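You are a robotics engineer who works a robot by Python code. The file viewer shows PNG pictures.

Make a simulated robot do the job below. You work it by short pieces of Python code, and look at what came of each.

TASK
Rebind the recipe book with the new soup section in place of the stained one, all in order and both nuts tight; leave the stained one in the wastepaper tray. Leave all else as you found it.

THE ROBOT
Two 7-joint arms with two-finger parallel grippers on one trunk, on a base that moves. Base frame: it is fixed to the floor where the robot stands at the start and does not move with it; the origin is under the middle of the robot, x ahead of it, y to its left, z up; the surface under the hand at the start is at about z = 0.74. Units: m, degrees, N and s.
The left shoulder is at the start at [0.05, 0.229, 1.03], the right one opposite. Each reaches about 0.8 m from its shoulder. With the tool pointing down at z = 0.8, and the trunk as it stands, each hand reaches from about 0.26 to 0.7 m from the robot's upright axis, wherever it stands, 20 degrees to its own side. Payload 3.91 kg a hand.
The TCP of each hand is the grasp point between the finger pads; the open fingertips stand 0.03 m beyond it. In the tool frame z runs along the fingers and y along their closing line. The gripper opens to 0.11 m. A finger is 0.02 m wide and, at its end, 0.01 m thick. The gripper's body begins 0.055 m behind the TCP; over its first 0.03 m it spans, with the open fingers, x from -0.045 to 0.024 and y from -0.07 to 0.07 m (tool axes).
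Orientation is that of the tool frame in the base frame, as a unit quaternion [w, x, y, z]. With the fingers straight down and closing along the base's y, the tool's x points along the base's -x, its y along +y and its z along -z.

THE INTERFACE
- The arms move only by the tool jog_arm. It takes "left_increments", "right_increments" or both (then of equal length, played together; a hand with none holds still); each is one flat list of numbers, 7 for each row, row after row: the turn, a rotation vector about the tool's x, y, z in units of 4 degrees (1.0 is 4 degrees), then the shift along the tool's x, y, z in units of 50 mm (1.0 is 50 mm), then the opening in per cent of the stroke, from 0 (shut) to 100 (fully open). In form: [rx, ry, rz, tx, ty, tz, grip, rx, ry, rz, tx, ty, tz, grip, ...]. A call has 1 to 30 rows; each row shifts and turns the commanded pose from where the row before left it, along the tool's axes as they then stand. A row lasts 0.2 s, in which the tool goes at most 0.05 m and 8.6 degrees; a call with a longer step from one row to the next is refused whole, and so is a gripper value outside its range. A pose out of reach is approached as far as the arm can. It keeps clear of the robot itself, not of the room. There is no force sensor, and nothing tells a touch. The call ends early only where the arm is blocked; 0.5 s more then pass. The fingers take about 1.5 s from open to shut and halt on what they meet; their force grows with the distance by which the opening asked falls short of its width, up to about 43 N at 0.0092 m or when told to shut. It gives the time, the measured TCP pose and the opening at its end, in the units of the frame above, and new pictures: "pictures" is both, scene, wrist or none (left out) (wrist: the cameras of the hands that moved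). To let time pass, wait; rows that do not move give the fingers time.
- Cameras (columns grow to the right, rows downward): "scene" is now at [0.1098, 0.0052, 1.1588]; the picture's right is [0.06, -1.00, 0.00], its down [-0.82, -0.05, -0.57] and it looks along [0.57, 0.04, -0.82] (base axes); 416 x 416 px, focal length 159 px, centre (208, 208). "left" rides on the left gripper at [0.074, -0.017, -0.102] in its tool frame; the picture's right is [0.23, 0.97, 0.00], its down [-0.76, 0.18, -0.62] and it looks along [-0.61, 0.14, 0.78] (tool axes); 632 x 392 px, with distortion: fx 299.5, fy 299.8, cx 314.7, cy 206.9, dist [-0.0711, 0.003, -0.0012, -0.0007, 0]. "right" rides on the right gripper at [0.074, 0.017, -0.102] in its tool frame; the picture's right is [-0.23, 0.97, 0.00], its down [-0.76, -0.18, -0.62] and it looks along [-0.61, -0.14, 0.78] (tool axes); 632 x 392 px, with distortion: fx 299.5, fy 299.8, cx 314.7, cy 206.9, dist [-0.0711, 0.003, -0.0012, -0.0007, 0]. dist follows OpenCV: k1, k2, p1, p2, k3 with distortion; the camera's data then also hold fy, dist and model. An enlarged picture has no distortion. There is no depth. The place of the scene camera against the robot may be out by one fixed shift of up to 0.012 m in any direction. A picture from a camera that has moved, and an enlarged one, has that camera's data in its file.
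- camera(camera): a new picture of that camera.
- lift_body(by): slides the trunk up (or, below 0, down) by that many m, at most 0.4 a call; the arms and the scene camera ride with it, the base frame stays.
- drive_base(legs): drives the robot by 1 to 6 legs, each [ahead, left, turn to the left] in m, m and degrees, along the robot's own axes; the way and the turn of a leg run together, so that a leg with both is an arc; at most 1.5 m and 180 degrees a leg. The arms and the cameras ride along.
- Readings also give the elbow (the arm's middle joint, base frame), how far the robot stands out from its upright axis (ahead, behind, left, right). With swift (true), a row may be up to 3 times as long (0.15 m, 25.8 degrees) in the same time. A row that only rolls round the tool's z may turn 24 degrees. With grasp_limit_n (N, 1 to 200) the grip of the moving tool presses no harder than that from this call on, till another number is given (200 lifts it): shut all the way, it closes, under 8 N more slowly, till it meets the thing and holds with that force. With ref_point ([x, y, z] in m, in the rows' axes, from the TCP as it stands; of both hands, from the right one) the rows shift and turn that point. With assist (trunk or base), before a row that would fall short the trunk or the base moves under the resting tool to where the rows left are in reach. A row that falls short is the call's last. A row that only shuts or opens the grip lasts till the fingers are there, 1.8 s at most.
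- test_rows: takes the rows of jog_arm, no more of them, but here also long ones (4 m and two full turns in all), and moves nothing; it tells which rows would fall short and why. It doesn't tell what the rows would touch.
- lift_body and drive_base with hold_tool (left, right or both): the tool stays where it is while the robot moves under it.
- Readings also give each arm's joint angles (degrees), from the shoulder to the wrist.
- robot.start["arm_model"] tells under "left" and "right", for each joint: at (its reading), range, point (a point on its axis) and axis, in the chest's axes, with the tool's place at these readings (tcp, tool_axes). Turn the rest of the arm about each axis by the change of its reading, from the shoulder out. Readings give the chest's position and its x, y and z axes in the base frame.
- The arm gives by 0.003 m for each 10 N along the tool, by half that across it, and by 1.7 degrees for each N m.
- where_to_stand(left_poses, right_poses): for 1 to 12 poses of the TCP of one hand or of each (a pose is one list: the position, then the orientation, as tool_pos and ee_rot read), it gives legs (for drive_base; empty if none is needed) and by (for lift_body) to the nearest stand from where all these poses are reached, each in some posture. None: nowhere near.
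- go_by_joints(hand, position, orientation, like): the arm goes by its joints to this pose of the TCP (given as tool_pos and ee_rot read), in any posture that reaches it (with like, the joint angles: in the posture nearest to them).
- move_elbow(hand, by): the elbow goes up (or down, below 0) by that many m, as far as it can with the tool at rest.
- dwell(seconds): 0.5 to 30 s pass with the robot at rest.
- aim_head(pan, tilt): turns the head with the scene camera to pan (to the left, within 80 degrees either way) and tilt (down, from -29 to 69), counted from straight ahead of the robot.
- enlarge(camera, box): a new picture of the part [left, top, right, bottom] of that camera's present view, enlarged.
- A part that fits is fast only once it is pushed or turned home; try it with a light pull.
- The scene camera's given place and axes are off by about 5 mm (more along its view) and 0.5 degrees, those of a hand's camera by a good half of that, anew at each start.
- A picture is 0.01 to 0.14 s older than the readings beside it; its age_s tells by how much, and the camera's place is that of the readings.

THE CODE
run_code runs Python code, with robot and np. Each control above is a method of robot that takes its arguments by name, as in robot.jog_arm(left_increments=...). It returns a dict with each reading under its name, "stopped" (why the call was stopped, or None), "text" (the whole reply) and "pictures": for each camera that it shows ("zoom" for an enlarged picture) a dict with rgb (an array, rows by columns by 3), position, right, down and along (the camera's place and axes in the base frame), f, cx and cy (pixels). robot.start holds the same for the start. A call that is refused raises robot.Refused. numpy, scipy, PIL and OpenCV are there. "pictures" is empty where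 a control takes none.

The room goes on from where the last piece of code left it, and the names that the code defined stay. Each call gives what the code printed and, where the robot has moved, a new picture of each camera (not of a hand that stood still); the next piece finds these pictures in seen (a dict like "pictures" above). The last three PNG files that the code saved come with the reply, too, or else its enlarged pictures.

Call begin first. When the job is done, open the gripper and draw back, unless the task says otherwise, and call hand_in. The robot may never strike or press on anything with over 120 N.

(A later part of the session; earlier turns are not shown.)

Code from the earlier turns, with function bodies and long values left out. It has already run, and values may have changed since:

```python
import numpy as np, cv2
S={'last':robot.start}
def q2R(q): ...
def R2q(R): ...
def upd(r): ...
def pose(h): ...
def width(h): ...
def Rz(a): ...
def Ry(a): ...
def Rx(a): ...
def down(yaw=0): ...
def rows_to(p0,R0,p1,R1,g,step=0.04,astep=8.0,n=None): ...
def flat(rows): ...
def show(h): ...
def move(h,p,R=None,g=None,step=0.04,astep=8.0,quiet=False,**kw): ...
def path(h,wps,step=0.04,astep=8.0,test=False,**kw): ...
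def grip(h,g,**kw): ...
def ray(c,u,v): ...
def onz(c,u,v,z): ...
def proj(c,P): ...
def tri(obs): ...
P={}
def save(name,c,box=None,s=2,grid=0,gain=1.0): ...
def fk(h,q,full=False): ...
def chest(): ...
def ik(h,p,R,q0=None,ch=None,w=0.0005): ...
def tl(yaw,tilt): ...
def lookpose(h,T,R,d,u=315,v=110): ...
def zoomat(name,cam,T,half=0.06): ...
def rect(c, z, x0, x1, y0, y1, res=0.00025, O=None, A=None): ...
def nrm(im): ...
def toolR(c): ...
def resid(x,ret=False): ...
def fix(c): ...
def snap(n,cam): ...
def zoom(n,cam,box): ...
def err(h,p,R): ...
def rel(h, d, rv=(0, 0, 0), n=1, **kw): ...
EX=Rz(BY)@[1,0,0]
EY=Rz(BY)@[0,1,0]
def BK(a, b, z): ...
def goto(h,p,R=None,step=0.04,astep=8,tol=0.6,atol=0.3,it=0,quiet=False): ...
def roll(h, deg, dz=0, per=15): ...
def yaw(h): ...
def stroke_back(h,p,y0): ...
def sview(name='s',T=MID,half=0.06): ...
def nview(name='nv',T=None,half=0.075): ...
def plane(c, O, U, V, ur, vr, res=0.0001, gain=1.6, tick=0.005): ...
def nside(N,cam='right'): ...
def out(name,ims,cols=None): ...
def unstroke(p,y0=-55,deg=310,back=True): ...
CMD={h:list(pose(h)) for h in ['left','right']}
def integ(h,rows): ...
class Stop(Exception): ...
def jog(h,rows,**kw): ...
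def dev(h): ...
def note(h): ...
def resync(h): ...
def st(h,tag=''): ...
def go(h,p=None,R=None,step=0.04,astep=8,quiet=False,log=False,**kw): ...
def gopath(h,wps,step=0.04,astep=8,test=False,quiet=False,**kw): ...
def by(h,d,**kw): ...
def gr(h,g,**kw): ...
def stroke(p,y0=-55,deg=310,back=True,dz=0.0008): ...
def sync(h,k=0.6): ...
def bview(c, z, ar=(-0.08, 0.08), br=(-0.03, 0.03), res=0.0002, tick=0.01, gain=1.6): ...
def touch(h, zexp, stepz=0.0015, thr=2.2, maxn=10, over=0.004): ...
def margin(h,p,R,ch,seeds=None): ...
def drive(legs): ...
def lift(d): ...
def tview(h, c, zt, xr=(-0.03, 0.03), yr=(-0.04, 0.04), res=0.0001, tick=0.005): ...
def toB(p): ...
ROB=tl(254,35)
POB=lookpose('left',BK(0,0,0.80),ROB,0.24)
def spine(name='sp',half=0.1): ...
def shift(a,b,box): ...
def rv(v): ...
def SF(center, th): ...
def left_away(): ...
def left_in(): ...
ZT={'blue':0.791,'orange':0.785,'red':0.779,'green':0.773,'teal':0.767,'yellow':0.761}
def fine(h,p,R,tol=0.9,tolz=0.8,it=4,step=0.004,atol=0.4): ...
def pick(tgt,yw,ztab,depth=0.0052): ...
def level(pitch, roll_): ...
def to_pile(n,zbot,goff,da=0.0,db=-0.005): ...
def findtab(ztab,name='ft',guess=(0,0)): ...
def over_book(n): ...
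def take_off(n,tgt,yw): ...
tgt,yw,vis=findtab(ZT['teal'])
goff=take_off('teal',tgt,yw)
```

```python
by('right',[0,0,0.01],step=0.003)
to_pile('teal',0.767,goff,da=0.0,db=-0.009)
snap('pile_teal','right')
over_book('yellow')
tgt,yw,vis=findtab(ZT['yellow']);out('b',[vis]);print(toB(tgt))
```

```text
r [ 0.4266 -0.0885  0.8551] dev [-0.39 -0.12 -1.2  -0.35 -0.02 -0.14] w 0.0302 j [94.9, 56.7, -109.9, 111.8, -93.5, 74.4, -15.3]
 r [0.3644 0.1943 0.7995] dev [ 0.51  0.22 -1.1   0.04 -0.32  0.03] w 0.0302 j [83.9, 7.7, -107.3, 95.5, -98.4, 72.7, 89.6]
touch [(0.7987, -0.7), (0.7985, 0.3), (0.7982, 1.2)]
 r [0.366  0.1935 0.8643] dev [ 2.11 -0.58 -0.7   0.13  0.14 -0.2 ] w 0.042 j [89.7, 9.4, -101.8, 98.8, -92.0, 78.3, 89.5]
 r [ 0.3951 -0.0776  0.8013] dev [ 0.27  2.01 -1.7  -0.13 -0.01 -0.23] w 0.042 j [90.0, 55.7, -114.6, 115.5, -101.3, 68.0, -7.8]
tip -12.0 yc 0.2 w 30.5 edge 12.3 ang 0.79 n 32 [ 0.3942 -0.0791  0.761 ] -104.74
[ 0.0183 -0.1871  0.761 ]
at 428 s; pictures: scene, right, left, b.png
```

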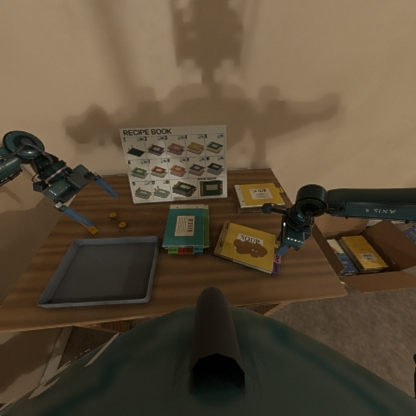

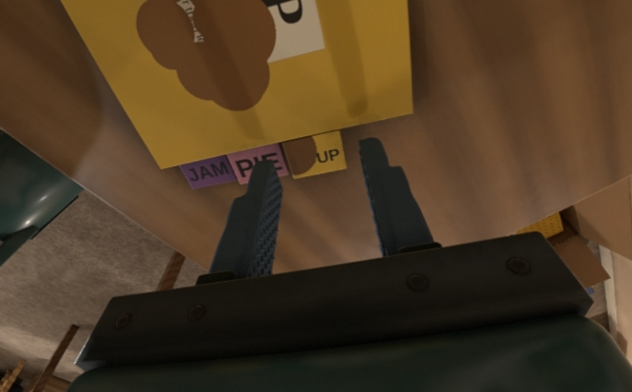

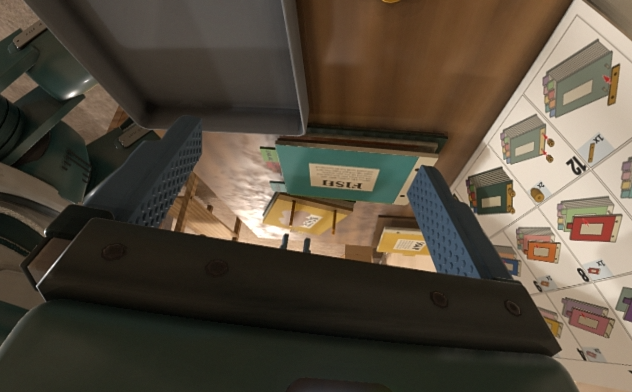

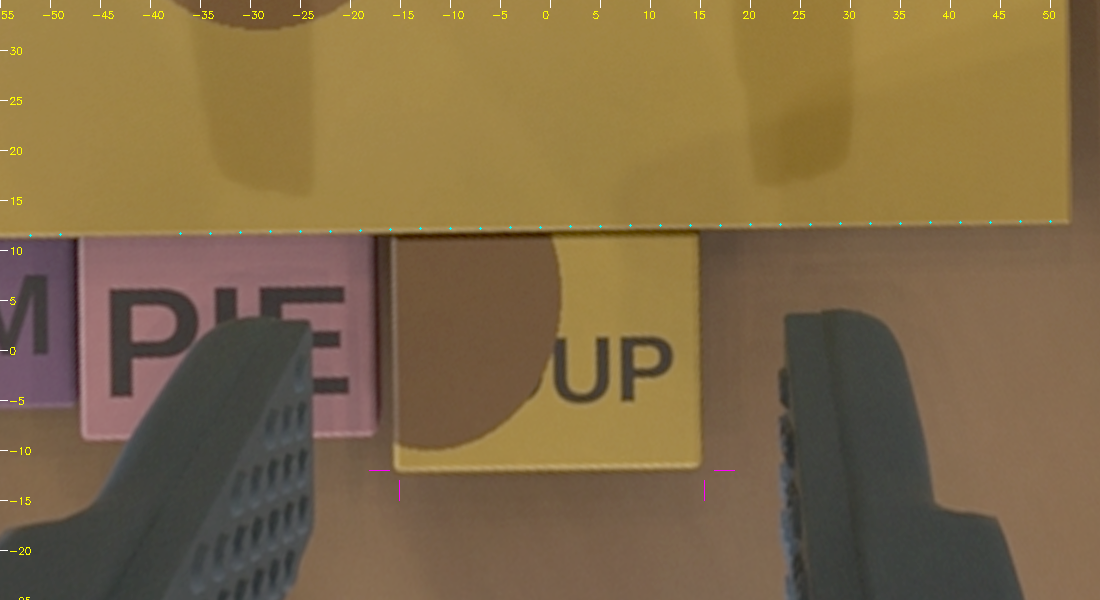

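```python
goff=take_off('yellow',tgt-0.0003*EX,yw);print(goff)
by('right',[0,0,0.012],step=0.004)
```

```text
fine [ 0.3937 -0.0782  0.7952] [ 0.2 -0.8 -0.2] [ 0.16 -0.02  0.22] 3
fine [ 0.3933 -0.0785  0.7855] [ 0.6 -0.5  0.3] [ 0.16 -0.02  0.06] 0
 r [ 0.3934 -0.0785  0.7855] dev [-0.53  0.47 -0.3  -0.07  0.09 -0.06] w 0.0302 j [87.9, 55.2, -115.0, 114.5, -102.9, 66.4, -8.2]
 r [ 0.392  -0.0788  0.7937] dev [-1.93  0.17 -2.1  -0.42  0.07 -0.22] w 0.0302 j [88.9, 55.7, -114.5, 115.4, -102.2, 67.7, -8.1]
 r [ 0.3923 -0.0777  0.8449] dev [-1.63  1.27 -1.4  -0.33  0.14 -0.06] w 0.0302 j [94.0, 58.1, -110.9, 119.0, -96.8, 74.0, -9.0]
0.02949999999999997
 r [ 0.3944 -0.0787  0.8565] dev [ 0.47  0.27 -1.8  -0.33  0.14 -0.06] w 0.0302 j [95.2, 58.5, -109.9, 119.3, -95.3, 75.4, -9.5]
at 442 s; pictures: scene, right, left, a.png
```

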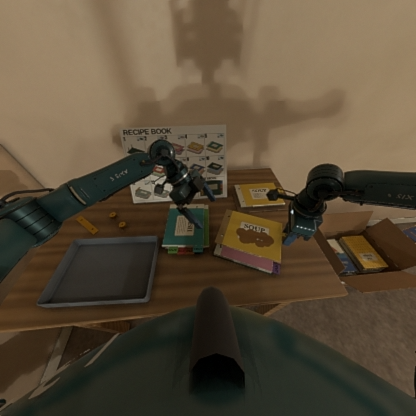

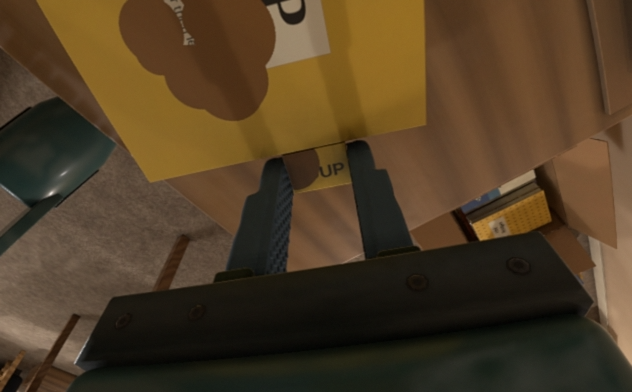

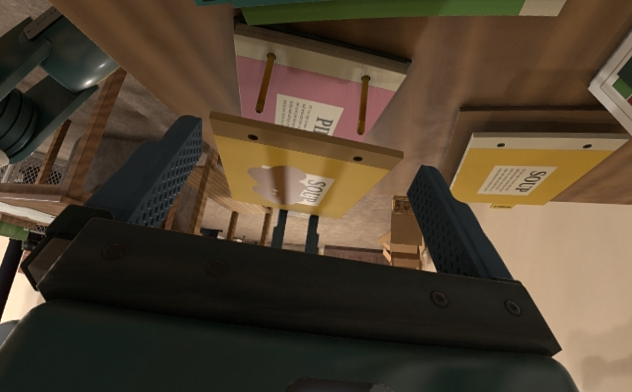

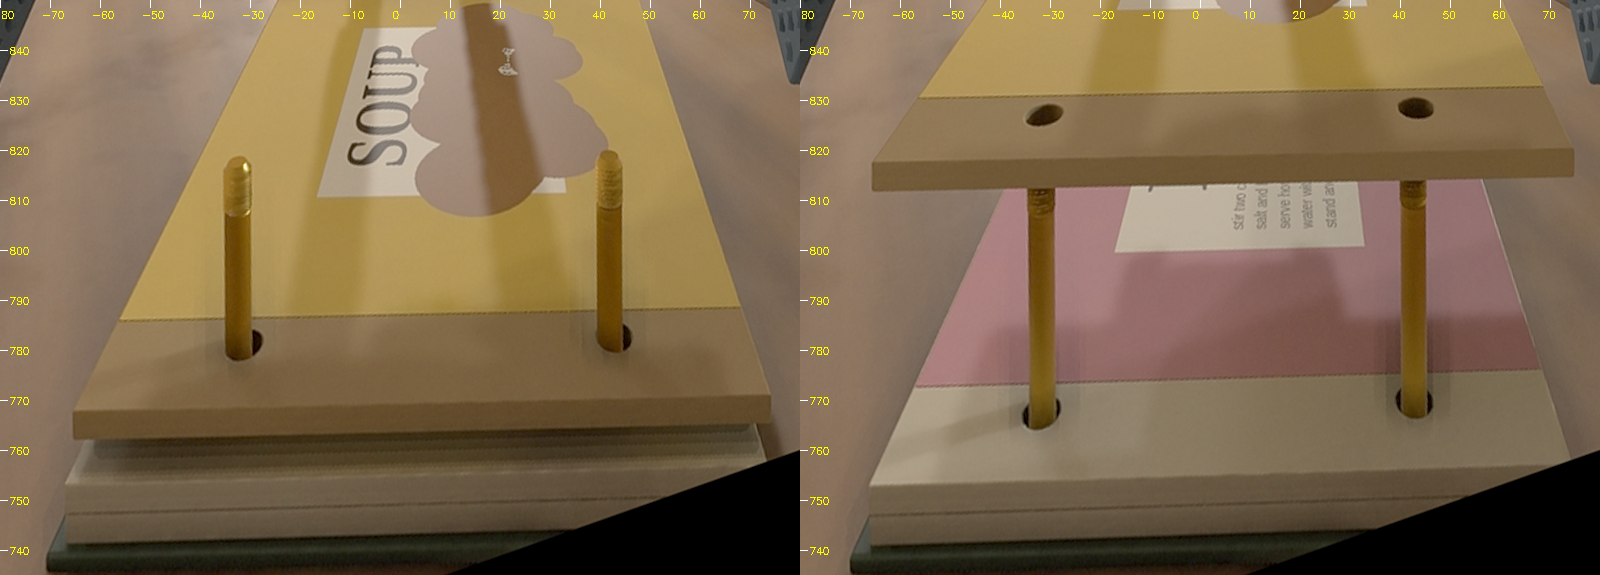

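```python
by('right',[0,0,0.02],step=0.008)
gopath('left',[(POB+[0,0.08,0.03],ROB),([0.36,0.46,0.95],tl(262,15))],step=0.045);sync('left')
c=P['base2'];print('wall',onz(c,631-300,391-252,0.0),onz(c,631-40,391-287,0.0),'table leg',onz(c,631-153,391-333,0))
r=upd(robot.aim_head(pan=70,tilt=40));c=r['pictures']['scene'];save('a',c,gain=1.5,grid=50);PS=c
upd(robot.aim_head(pan=0,tilt=48));print(S['last']['stands out'])
```

```text
r [ 0.3936 -0.0787  0.8779] dev [-0.33  0.27 -0.4  -0.33  0.14 -0.06] w 0.0302 j [96.9, 59.2, -108.8, 120.1, -93.4, 77.4, -9.7]
 l [0.3607 0.461  0.9515] dev [ 0.7   1.    1.5  -0.16 -0.21  0.1 ] w 0.1094 j [67.7, 70.7, -61.1, 111.3, -80.5, 92.9, 117.3]
wall [-0.1812  1.0403  0.    ] [-1.8103  0.6407  0.    ] table leg [-0.7063  0.3552 -0.    ]
[0.472, 0.295, 0.583, 0.552]
at 449 s; pictures: scene, right, left, a.png
```

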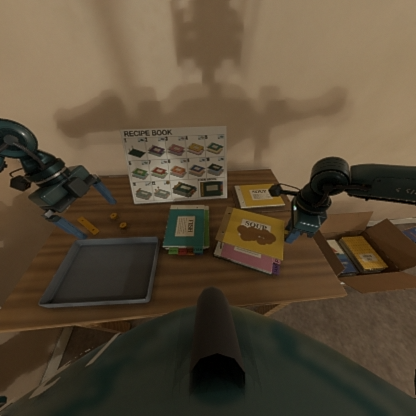

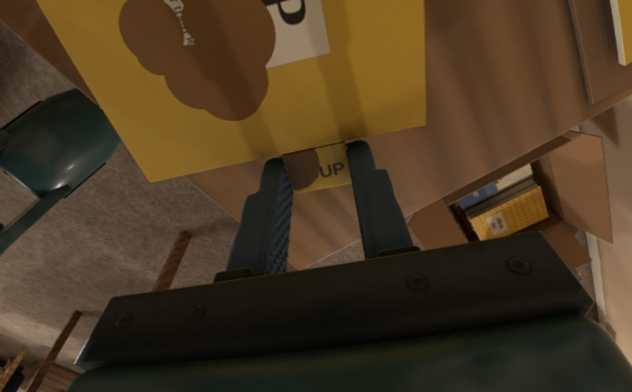

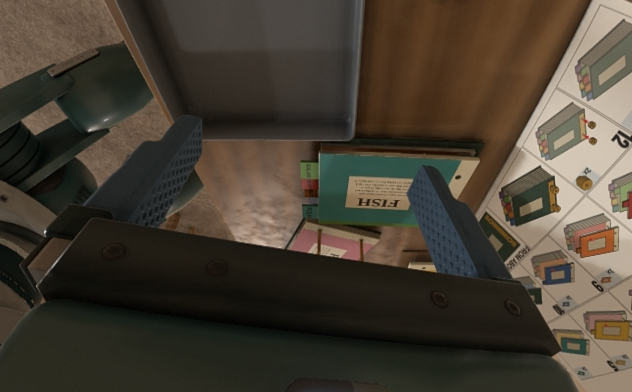

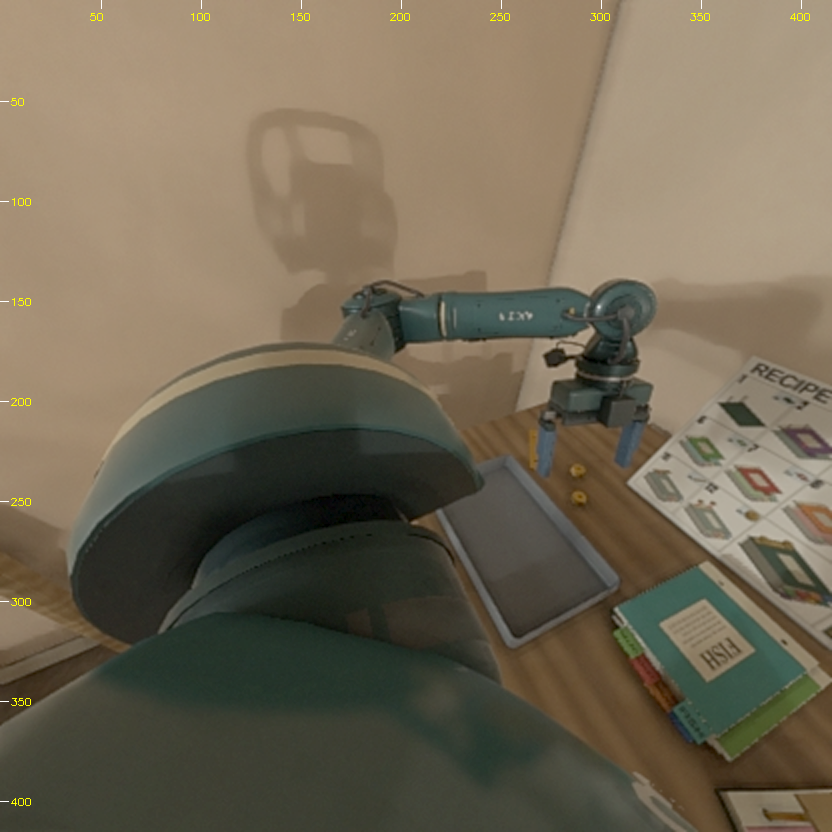

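```python
drive([[-0.005,0.11,0],[0,0,15]])
TC=np.array([0.285,0.465]);th=9.0
ex=Rz(th)@[1,0,0];ey=Rz(th)@[0,1,0]
PT=np.r_[TC,0]-0.095*ey+0.017*ex
print(PT,ik('right',PT+[0,0,0.78],tl(th-90,0)));st('left');st('right')
gopath('right',[(PT+[0,0,0.86],tl(th-90,0))],test=True)
```

```text
None [-0.0255, 0.2423, 19.8] [-0.026, 0.2384, 1.1206]
[0.3167 0.3738 0.    ] (array([  80.6,   11.9, -107.7,   99.2, -102.7,   72.5,   11.6]), 0.0, 0.0)
 l [0.2478 0.6537 0.9506] dev [0. 0. 0. 0. 0. 0.] w 0.1094 j [67.8, 70.5, -61.1, 111.2, -80.5, 93.0, 117.4]
 r [0.4189 0.1427 0.8778] dev [0. 0. 0. 0. 0. 0.] w 0.0302 j [96.9, 59.1, -108.8, 120.1, -93.5, 77.3, -9.7]
every row is in reach 7
at 451 s; pictures: scene, right, left
```

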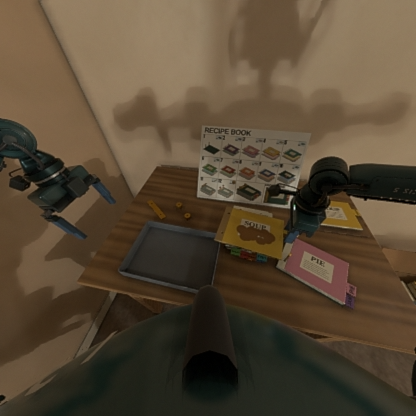

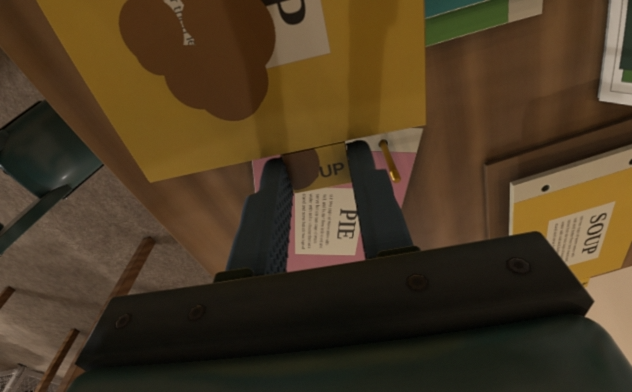

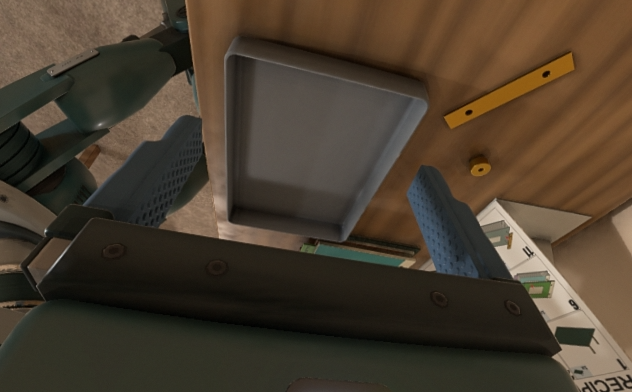

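```python
c=snap('t','left')
cs=np.array([onz(c,u,v,0.77) for u,v in [(226,50),(431,100),(342,243),(228,222)]]);print(cs,cs.mean(0))
TC=cs.mean(0)[:2];PT=np.r_[TC,0]-0.095*ey+0.017*ex
gopath('right',[(PT+[0,0,0.86],tl(th-90,0))],step=0.025);sync('right')
go('right',PT+[0,0,0.812],step=0.012);sync('right')
c=snap('t','left');out('a',[plane(c,np.r_[TC,0.78],-ey,ex,(-0.17,0.17),(-0.12,0.12),0.0004,1.5,0.02)])
```

```text
[[0.1729 0.5965 0.77  ]
 [0.3695 0.6236 0.77  ]
 [0.4082 0.3282 0.77  ]
 [0.2115 0.3073 0.77  ]] [0.2905 0.4639 0.77  ]
 r [0.3236 0.3734 0.8591] dev [ 1.43  0.65 -0.9   0.06  0.25  0.08] w 0.0302 j [90.9, 14.0, -103.9, 104.1, -92.3, 76.4, 11.1]
 r [0.3231 0.3729 0.8108] dev [ 0.93  0.15 -1.2   0.02  0.1   0.03] w 0.0302 j [86.0, 12.8, -107.5, 101.5, -97.5, 72.7, 11.3]
at 455 s; pictures: scene, right, a.png
```

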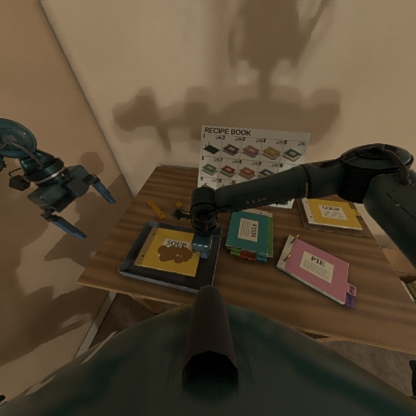

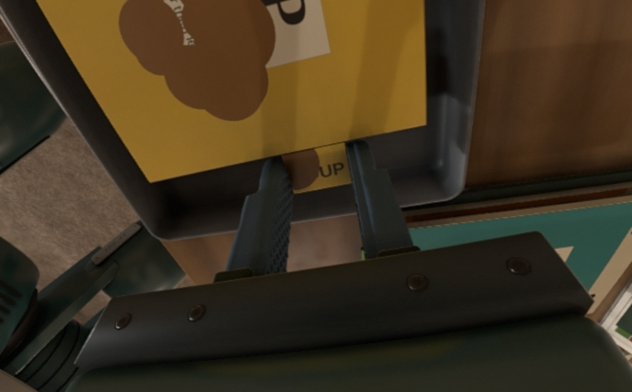

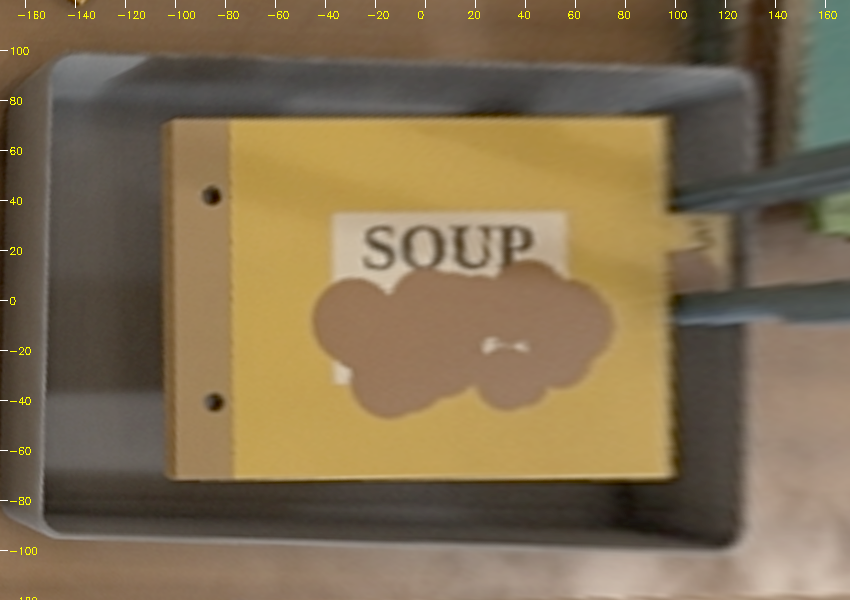

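```python
go('right',PT+0.004*ey+[0,0,0.781],step=0.006)
touch('right',0.7745,thr=1.8,over=0.004,stepz=0.0015)
gr('right',38)
by('right',[0,0,0.02],step=0.007,quiet=True);go('right',[*CMD['right'][0][:2],0.89]);sync('right')
c=snap('t','left')
```

```text
r [0.3196 0.3768 0.7807] dev [-1.94  0.1  -0.3   0.01  0.04  0.01] w 0.0302 j [82.7, 11.1, -109.5, 98.4, -100.4, 70.4, 11.0]
touch [(0.7793, -0.2), (0.7791, 1.1), (0.7767, 0.2), (0.7767, 1.7), (0.7741, 0.6), (0.7737, 1.7), (0.7737, 3.2)]
 r [0.3218 0.3746 0.8912] dev [ 0.26 -2.1   1.2   0.11 -0.2  -0.15] w 0.0423 j [93.0, 14.2, -100.3, 105.1, -89.6, 80.0, 11.5]
at 463 s; pictures: scene, right
```

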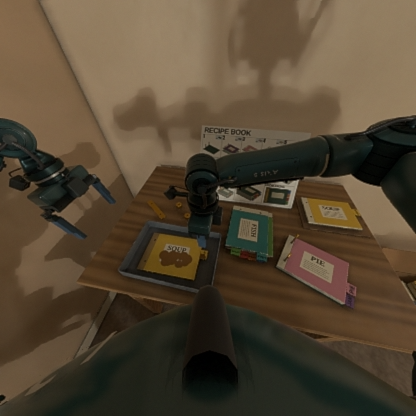

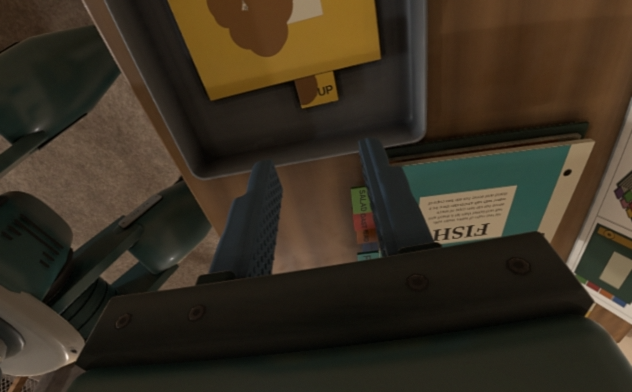

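```python
z3,z8=P['z3'],P['z8']
print('NR top',tri([(z3,244,98),(z8,217,171)]));print('FR top',tri([(z3,153,239),(z8,132,243.5)]))
print('tab near tip',tri([(z3,153,150),(z8,88,212)]),'far tip',tri([(z3,135,182),(z8,75.5,229)]))
gopath('right',[([0.40,0.22,0.90],tl(-80,0))])
def drive_to(x,y,hd):
    X,Y,H=S['last']['robot x, y, heading'];d=Rz(-H)@[x-X,y-Y,0]
    legs=[[float(d[0]),float(d[1]),0.0]]
    if abs(hd-H)>0.5: legs.append([0.0,0.0,float(hd-H)])
    return drive(legs)
drive_to(0.012,0.045,20)
```

```text
NR top (array([ 0.6076, -0.1493,  0.7673]), [0.0005, 0.0005])
FR top (array([ 0.742 , -0.1264,  0.7682]), [0.0008, 0.0008])
tab near tip (array([ 0.6804, -0.1615,  0.7667]), [0.0008, 0.0008]) far tip (array([ 0.7098, -0.1562,  0.7676]), [0.0009, 0.0009])
 r [0.4005 0.2183 0.9006] dev [ 0.5  -1.7   0.6   0.25 -0.06  0.14] w 0.0423 j [95.0, 45.8, -102.8, 117.7, -91.3, 80.1, -8.6]
None [0.0092, 0.0418, 20.1] [0.0132, 0.0439, 1.1256]
at 467 s; pictures: scene, right, left
```

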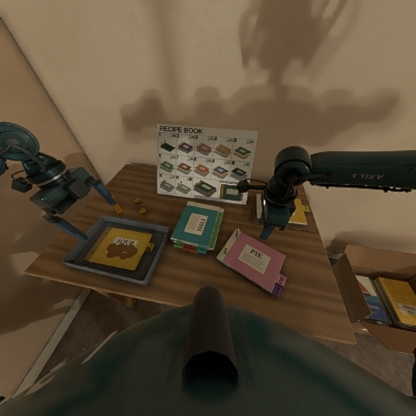

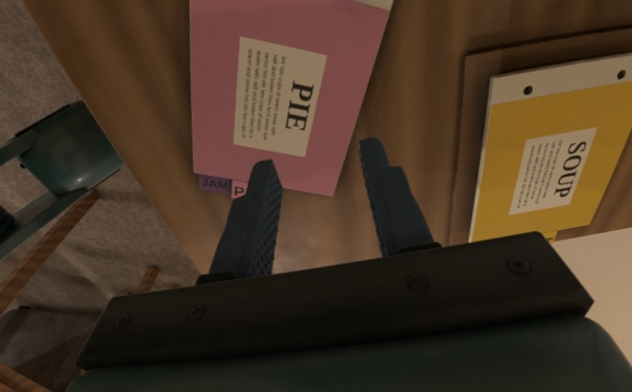

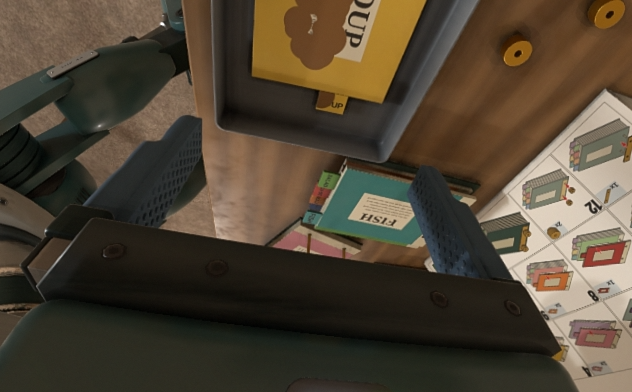

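```python
RN=tl(9.7-90,0);PN=np.array([0.6935,-0.1495,0])
gopath('right',[([0.55,-0.12,0.90],RN),(PN+[0,0,0.87],RN)],test=True)
gopath('right',[([0.55,-0.12,0.90],RN),(PN+[0,0,0.87],RN)]);sync('right')
go('right',PN+[0,0,0.767+0.042],step=0.015);sync('right')
tgt,yw,vis=findtab(0.767);out('b',[vis])
```

```text
every row is in reach 9
 r [ 0.6919 -0.1482  0.8707] dev [-1.6   1.3   0.7   0.15  0.18  0.12] w 0.0423 j [88.8, 46.9, -100.7, 56.3, -84.0, 79.9, -70.7]
 r [ 0.6939 -0.1514  0.8082] dev [ 0.4  -1.9  -0.8  -0.   -0.18  0.05] w 0.0423 j [81.7, 44.2, -100.6, 51.1, -84.2, 73.3, -73.0]
tip -9.3 yc 2.1 w 30.8 edge 15.3 ang 0.22 n 35 [ 0.6952 -0.15    0.767 ] -79.96
at 470 s; pictures: scene, right, b.png
```

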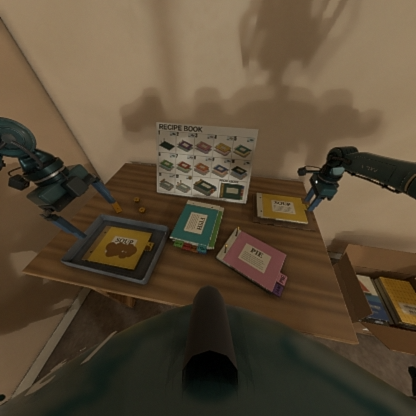

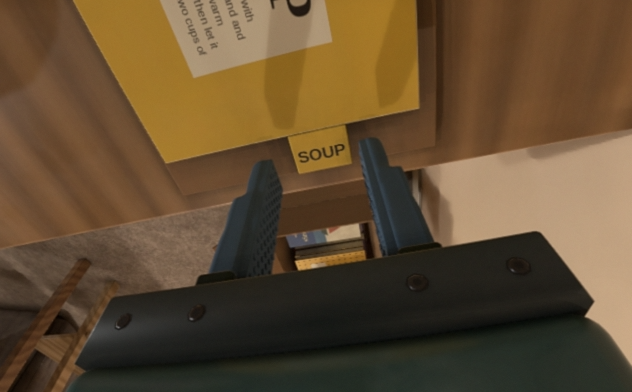

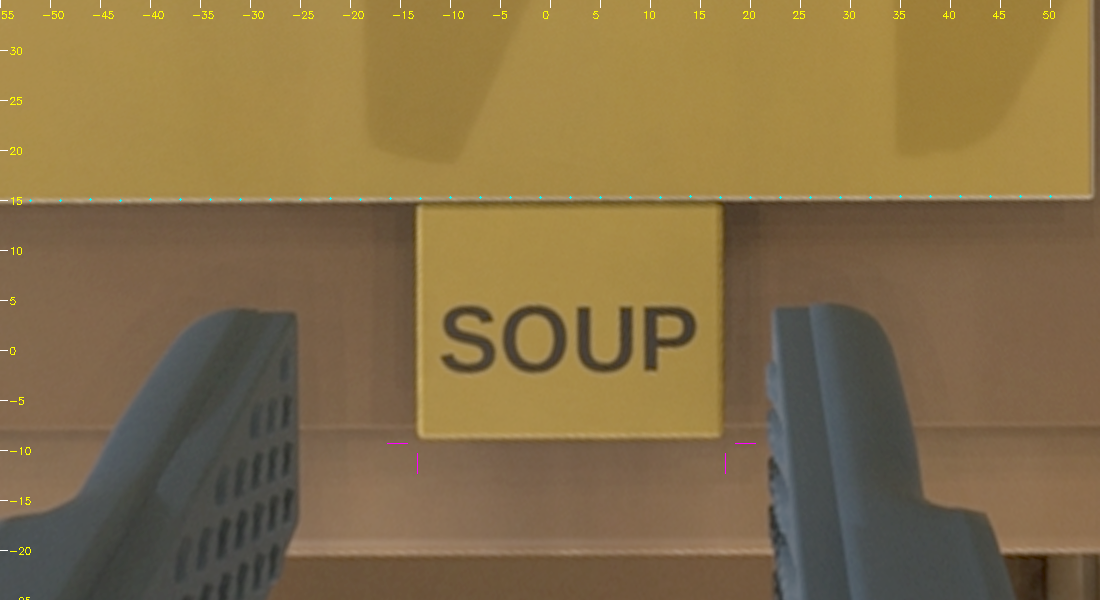

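```python
old_held=P['held']
pick(tgt+0.0005*(Rz(10)@[0,1,0]),yw,0.767)
goff=pose('right')[0][2]-0.762;print(goff)
go('right',CMD['right'][0]+[0,0,0.012],level(0.2,0),step=0.002)
by('right',[0,0,0.07],step=0.01)
snap('t','right');out('a',[old_held['rgb'][:260,60:460],P['t']['rgb'][:260,60:460]])
```

```text
fine [ 0.6958 -0.15    0.8009] [-0.7  0.5  0.1] [-0.09  0.07  0.22] 1
fine [ 0.6959 -0.1498  0.7924] [-0.8  0.3 -0.6] [-0.09  0.07  0.22] 1
 r [ 0.6958 -0.1498  0.7924] dev [ 0.71 -0.26  0.6   0.09 -0.07 -0.22] w 0.0305 j [79.7, 42.6, -100.4, 48.1, -83.9, 71.9, -74.4]
0.030399999999999983
 r [ 0.6959 -0.1497  0.8031] dev [ 0.81 -0.16 -0.7  -0.34 -0.21 -0.22] w 0.0305 j [81.1, 43.3, -100.4, 49.5, -84.3, 73.1, -73.7]
 r [ 0.6956 -0.1486  0.8728] dev [ 0.51  0.94 -1.   -0.02 -0.18 -0.22] w 0.0305 j [88.7, 46.1, -100.6, 54.7, -83.9, 79.9, -71.6]
at 478 s; pictures: scene, right, a.png
```

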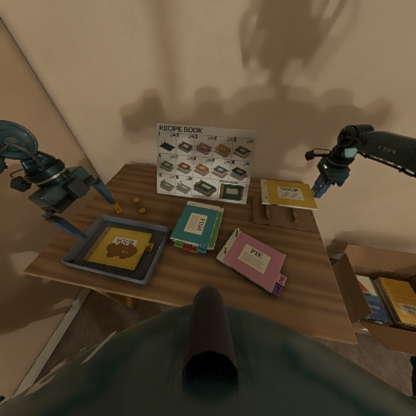

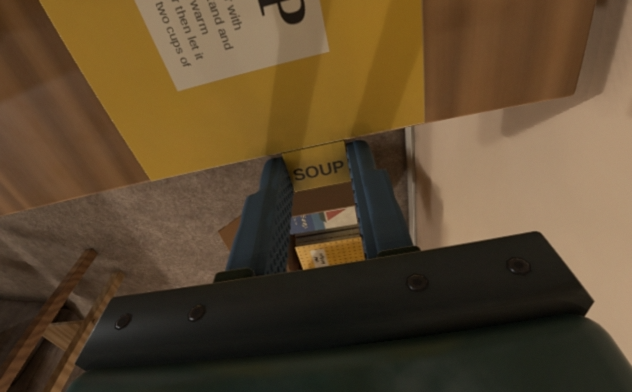

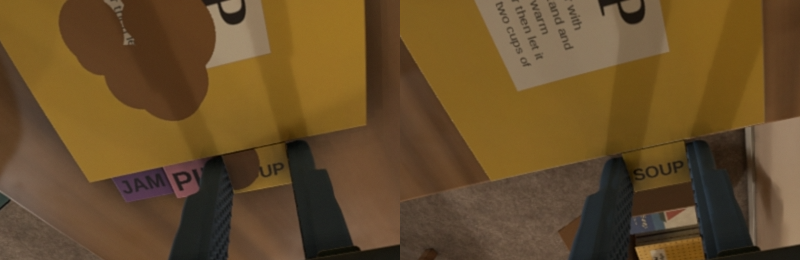

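```python
gopath('right',[([0.47,-0.10,0.88],Rz(-10)@CMD['right'][1])],step=0.025);
drive([[0,0,-15.2]]);drive_to(-0.012,0.125,4.8)
Rh=rv(0.2*EX)@tl(-104.75,0)
go('right',BK(0.0185,-0.187-0.035,0.875),Rh,step=0.025);sync('right')
# steep observer
RO2=tl(254,8);PO2=lookpose('left',BK(0,0,0.81),RO2,0.215,u=315,v=85);print(PO2,toB(PO2),ik('left',PO2,RO2))
st('left')
```

```text
r [ 0.4715 -0.1     0.8785] dev [ 1.5  -0.   -1.5  -0.2  -0.    0.12] w 0.0305 j [91.2, 68.9, -102.6, 119.7, -95.5, 79.8, -18.9]
None [0.0139, 0.0421, 5.1] [0.0125, 0.0436, 1.1259]
None [-0.0122, 0.1235, 5.4] [-0.0119, 0.1253, 1.1265]
 r [ 0.3869 -0.113   0.8756] dev [ 2.17 -0.4   0.6  -0.21 -0.1  -0.04] w 0.0305 j [91.4, 66.2, -102.1, 121.4, -95.2, 80.5, -14.6]
[0.4312 0.1061 0.9147] [0.0021 0.0009 0.9147] (array([ 78. ,   7.1, -77.4,  84.4, -98.4,  93.2, 144.3]), 0.0, 0.0)
 l [0.3562 0.4587 0.9512] dev [ 0.    0.3  -0.1  -0.   -0.02 -0.16] w 0.1094 j [68.4, 70.5, -61.2, 111.1, -80.2, 93.4, 117.5]
at 485 s; pictures: scene, right, left
```

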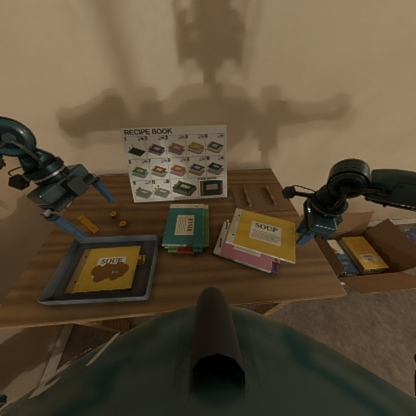

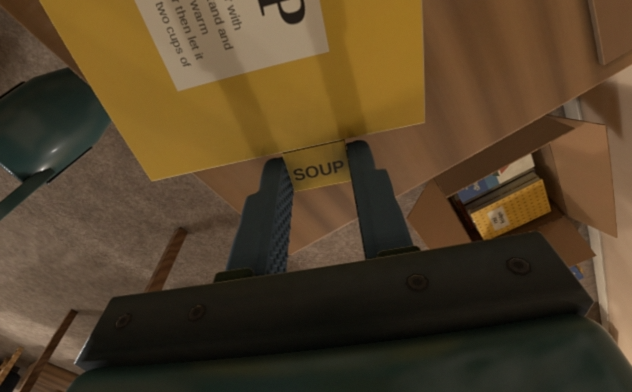

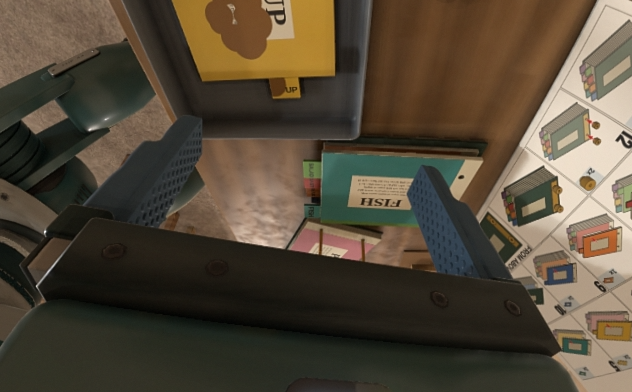

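```python
go('right',BK(0.0185,-0.187-0.035,0.846),Rh,step=0.01);sync('right')
def left_steep(): gopath('left',[(PO2+[0,0.14,0.03],RO2),(PO2,RO2)],step=0.04,quiet=True);sync('left');upd(robot.dwell(seconds=0.5))
left_steep();st('left');st('right')
def top(z,name='tp',b=(-0.055,0.025),new=True):
    c=zoomat(name,'left',BK(0,-0.012,0.812),0.09) if new else P[name]
    return bview(c,z,(-0.075,0.075),b,0.0001,0.005)
a=top(0.8085);b=top(0.8215,new=False);out('a',[a[100:450],b[300:700]],cols=1)
```

```text
r [ 0.3848 -0.1136  0.8444] dev [ 0.07 -1.   -1.6   0.06  0.11 -0.04] w 0.0305 j [87.6, 65.9, -103.7, 120.5, -98.9, 76.7, -14.3]
 l [0.4316 0.105  0.9149] dev [ 0.1  -0.42 -0.82 -0.1  -0.07 -0.12] w 0.1094 j [76.8, 6.7, -75.6, 84.3, -99.9, 94.5, 143.9]
 r [ 0.3849 -0.1135  0.8445] dev [ 0.13 -0.3  -0.54  0.02  0.04 -0.02] w 0.0304 j [87.6, 65.9, -103.6, 120.5, -98.9, 76.7, -14.3]
at 488 s; pictures: scene, right, left, a.png
```

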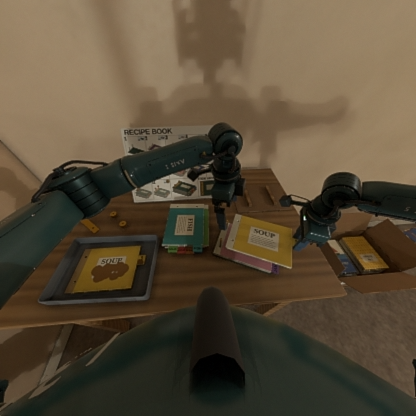

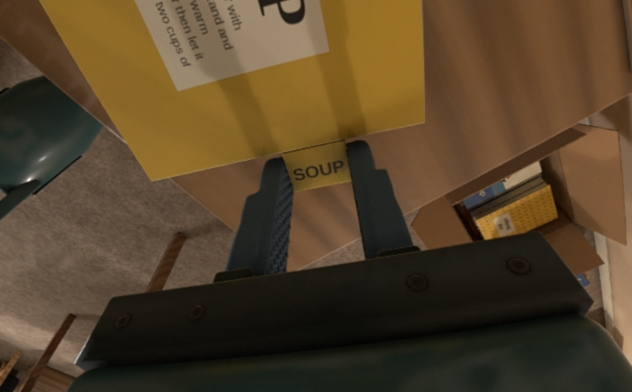

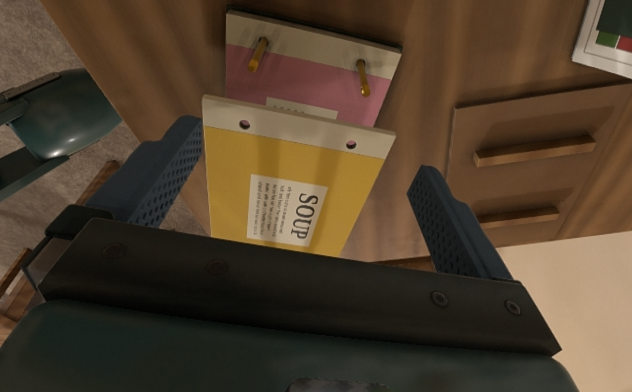

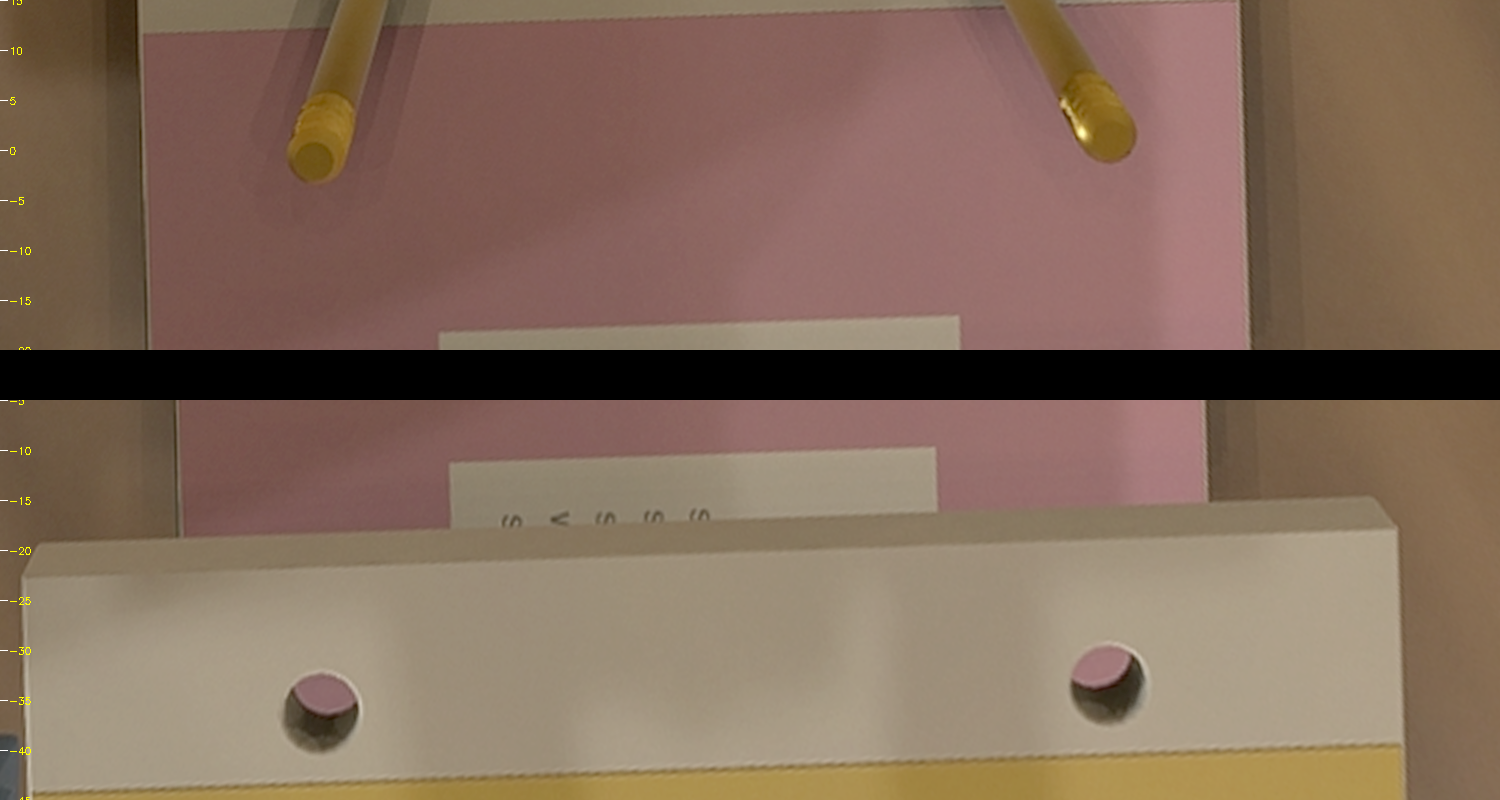

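```python
def pair3d(c,ab,z):
    # two points seen on plane z (book frame, mm) -> places on the plane where they are 80 mm apart
    o=toB(c['position'])*1000;ab=np.array(ab,float);k=80/np.linalg.norm(ab[1]-ab[0])
    return o[:2]+(ab-o[:2])*k, o[2]+(z*1000-o[2])*k
def findhole(c,z,g,half=9,r0=3.9):
    res=0.0001;ar=((g[0]-half)/1000,(g[0]+half)/1000);br=((g[1]-half)/1000,(g[1]+half)/1000)
    im=bview(c,z,ar,br,res,0,1.0);f=cv2.GaussianBlur(im.astype(np.float32),(0,0),1.2);f=np.log(f+8)
    th=np.linspace(0,2*np.pi,72,endpoint=False);N=f.shape[0];best=(-1,)
    def sc(cx,cy,r):
        ring=lambda rr:cv2.remap(f,(cx[:,None]+rr*np.cos(th)).astype(np.float32),(cy[:,None]+rr*np.sin(th)).astype(np.float32),cv2.INTER_LINEAR)
        return np.sqrt(np.linalg.norm(ring(r+1.7)-ring(r-1.7),axis=2)).mean(1)
    for stp,rs in ((2,(r0*10,)),(0.5,(r0*10-2,r0*10-1,r0*10,r0*10+1,r0*10+2))):
        xs=np.arange(43,N-43,2.) if stp==2 else None
        X,Y=np.meshgrid(xs,xs) if stp==2 else np.meshgrid(best[1]+np.arange(-3,3.1,.5),best[2]+np.arange(-3,3.1,.5))
        X=X.ravel();Y=Y.ravel();best=(-1,)
        for r in rs:
            s=sc(X,Y,r);k=np.argmax(s)
            if s[k]>best[0]:best=(s[k],X[k],Y[k],r)
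    vis=cv2.resize(bview(c,z,ar,br,res,0,1.6),None,fx=2,fy=2,interpolation=cv2.INTER_CUBIC)
    for t in th[::6]: cv2.circle(vis,(int(2*(best[1]+best[3]*np.cos(t))+.5),int(2*(best[2]+best[3]*np.sin(t))+.5)),1,(0,255,255),-1)
    return (g[0]-half+best[1]*0.1,g[1]+half-best[2]*0.1),vis
H={}
def holes(g=None,z=None,verbose=True,cam='left'):
    c=zoomat('tp',cam,BK(0,-0.012,0.812),0.09)
    if g is None: # carry the last find along with the tool
        p,R=pose('right');W=H['loc']@R.T+p;g=np.array([toB(w)[:2]*1000 for w in W]);z=W[:,2].mean()
    a,va=findhole(c,z,g[0]);b,vb=findhole(c,z,g[1]);ab,zz=pair3d(c,[a,b],z)
    p,R=pose('right');H['loc']=np.array([R.T@(BK(q[0]/1000,q[1]/1000,zz/1000)-p) for q in ab]);H['ab']=ab;H['z']=zz;H['vis']=np.hstack([va,vb])
    e=H['post']-ab;d=ab[1]-ab[0];dp=H['post'][1]-H['post'][0]
    H['e']=e;H['ang']=np.degrees(np.arctan2(dp[1],dp[0])-np.arctan2(d[1],d[0]));H['gap']=zz-H['thick']-H['pz']
    if verbose: print('holes err',np.round(e,1).tolist(),'ang %.2f gap %.1f tcp'%(H['ang'],H['gap']),p)
    return e
def setposts(ab,z=0.8085,thick=6,name='tp0'):
    H['post'],H['pz']=pair3d(P[name],ab,z);H['thick']=thick;print('posts',H['post'].round(1).tolist(),round(H['pz'],1))
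def correct(gap=None,k=1.0,ka=1.0,step=0.006):
    e=H['e'].mean(0)*k/1000;m=BK(*(H['ab'].mean(0)/1000),H['z']/1000)
    p,R=CMD['right'];Q=Rz(H['ang']*ka)
    dz=0 if gap is None else (gap-H['gap'])/1000
    go('right',m+Q@(p-m)+e[0]*EX+e[1]*EY+[0,0,dz],Q@R,step=step,quiet=True)
P['tp0']=P['tp'];setposts([(-43.3,-1.0),(36.3,0.8)])
holes([(-42.8,-36.1),(35.9,-33.2)],0.8215);v0=H['vis']
correct(gap=4.5);holes();out('a',[v0,H['vis']])
```

```text
posts [[-43.4, -1.4], [36.5, 0.4]] 807.6
holes err [[-0.0, 36.7], [0.0, 35.6]] ang -0.78 gap 4.9 tcp [ 0.3849 -0.1135  0.8445]
holes err [[1.3, 1.4], [1.3, 1.0]] ang -0.28 gap 5.8 tcp [ 0.3912 -0.0789  0.8471]
at 490 s; pictures: scene, right, a.png
```

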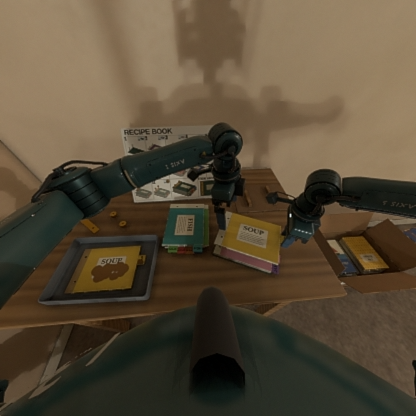

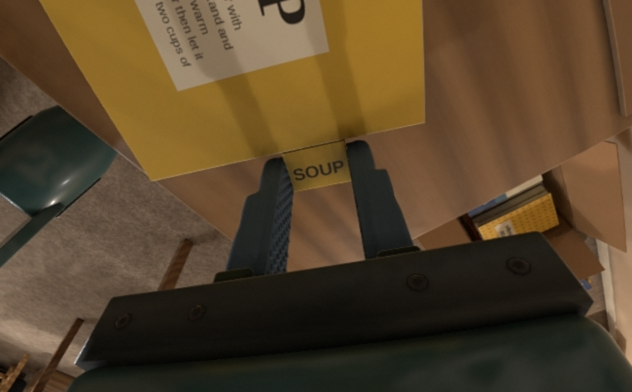

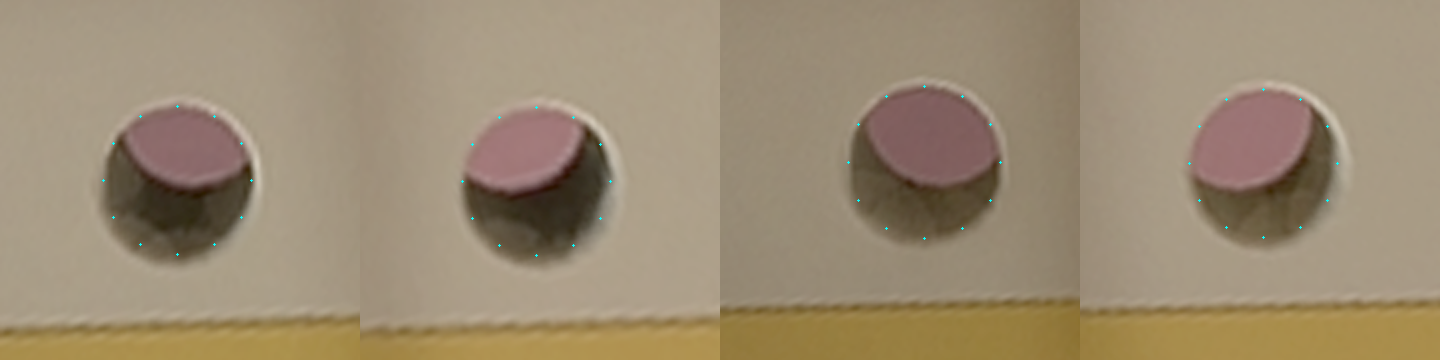

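```python
def drift(zs):
    def g(c):
        im=bview(c,zs,(-0.078,0.078),(0.003,0.024),0.0002,0,1.0).astype(np.float32).sum(2)
        return cv2.GaussianBlur(np.log(im+10),(0,0),1.5)
    A,B=g(P['tp0_f']),g(P['tp_f']);out_=[]
    for sl in (slice(5,250),slice(530,775)):
        W=np.eye(2,3,dtype=np.float32)
        hp=lambda I:np.ascontiguousarray((I-cv2.GaussianBlur(I,(0,0),6))[:,sl])
        try: cc,W=cv2.findTransformECC(hp(A),hp(B),W,cv2.MOTION_TRANSLATION,(3,100,1e-5))
        except cv2.error: cc=0
        out_.append((round(cc,2),round(float(W[0,2])*0.2,2),round(-float(W[1,2])*0.2,2)))
    return out_
P['tp0_f']=dict(P['tp0'])   # reference: the enlarged picture itself
def drift(zs,_d=drift):
    P['tp_f']=P['tp'];return _d(zs)
print(drift(0.756), P['tp0']['position'],P['tp']['position'])
for i in range(4):
    correct(gap=2.5,k=0.8,ka=0.6);e=holes()
    if np.linalg.norm(e,axis=1).max()<0.8 and H['gap']<3.6:break
print(drift(0.756));out('a',[top(0.816,new=False,b=(-0.02,0.06))])
```

```text
[(1.0, 0.03, 0.11), (0.99, 0.05, -0.05)] [0.4389 0.1949 1.0073] [0.439  0.195  1.0073]
holes err [[-0.6, -1.9], [-0.6, -1.5]] ang 0.25 gap 2.2 tcp [ 0.3922 -0.0779  0.8413]
holes err [[-0.5, -0.8], [-0.5, -0.6]] ang 0.17 gap 1.4 tcp [ 0.3922 -0.0782  0.8417]
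holes err [[0.1, 0.9], [0.1, 0.9]] ang 0.03 gap 2.2 tcp [ 0.3908 -0.08    0.8434]
holes err [[1.3, 0.7], [1.4, 0.3]] ang -0.29 gap 1.8 tcp [ 0.3919 -0.0793  0.8443]
[(1.0, 0.03, 0.1), (0.99, -0.02, 0.06)]
at 492 s; pictures: scene, a.png
```

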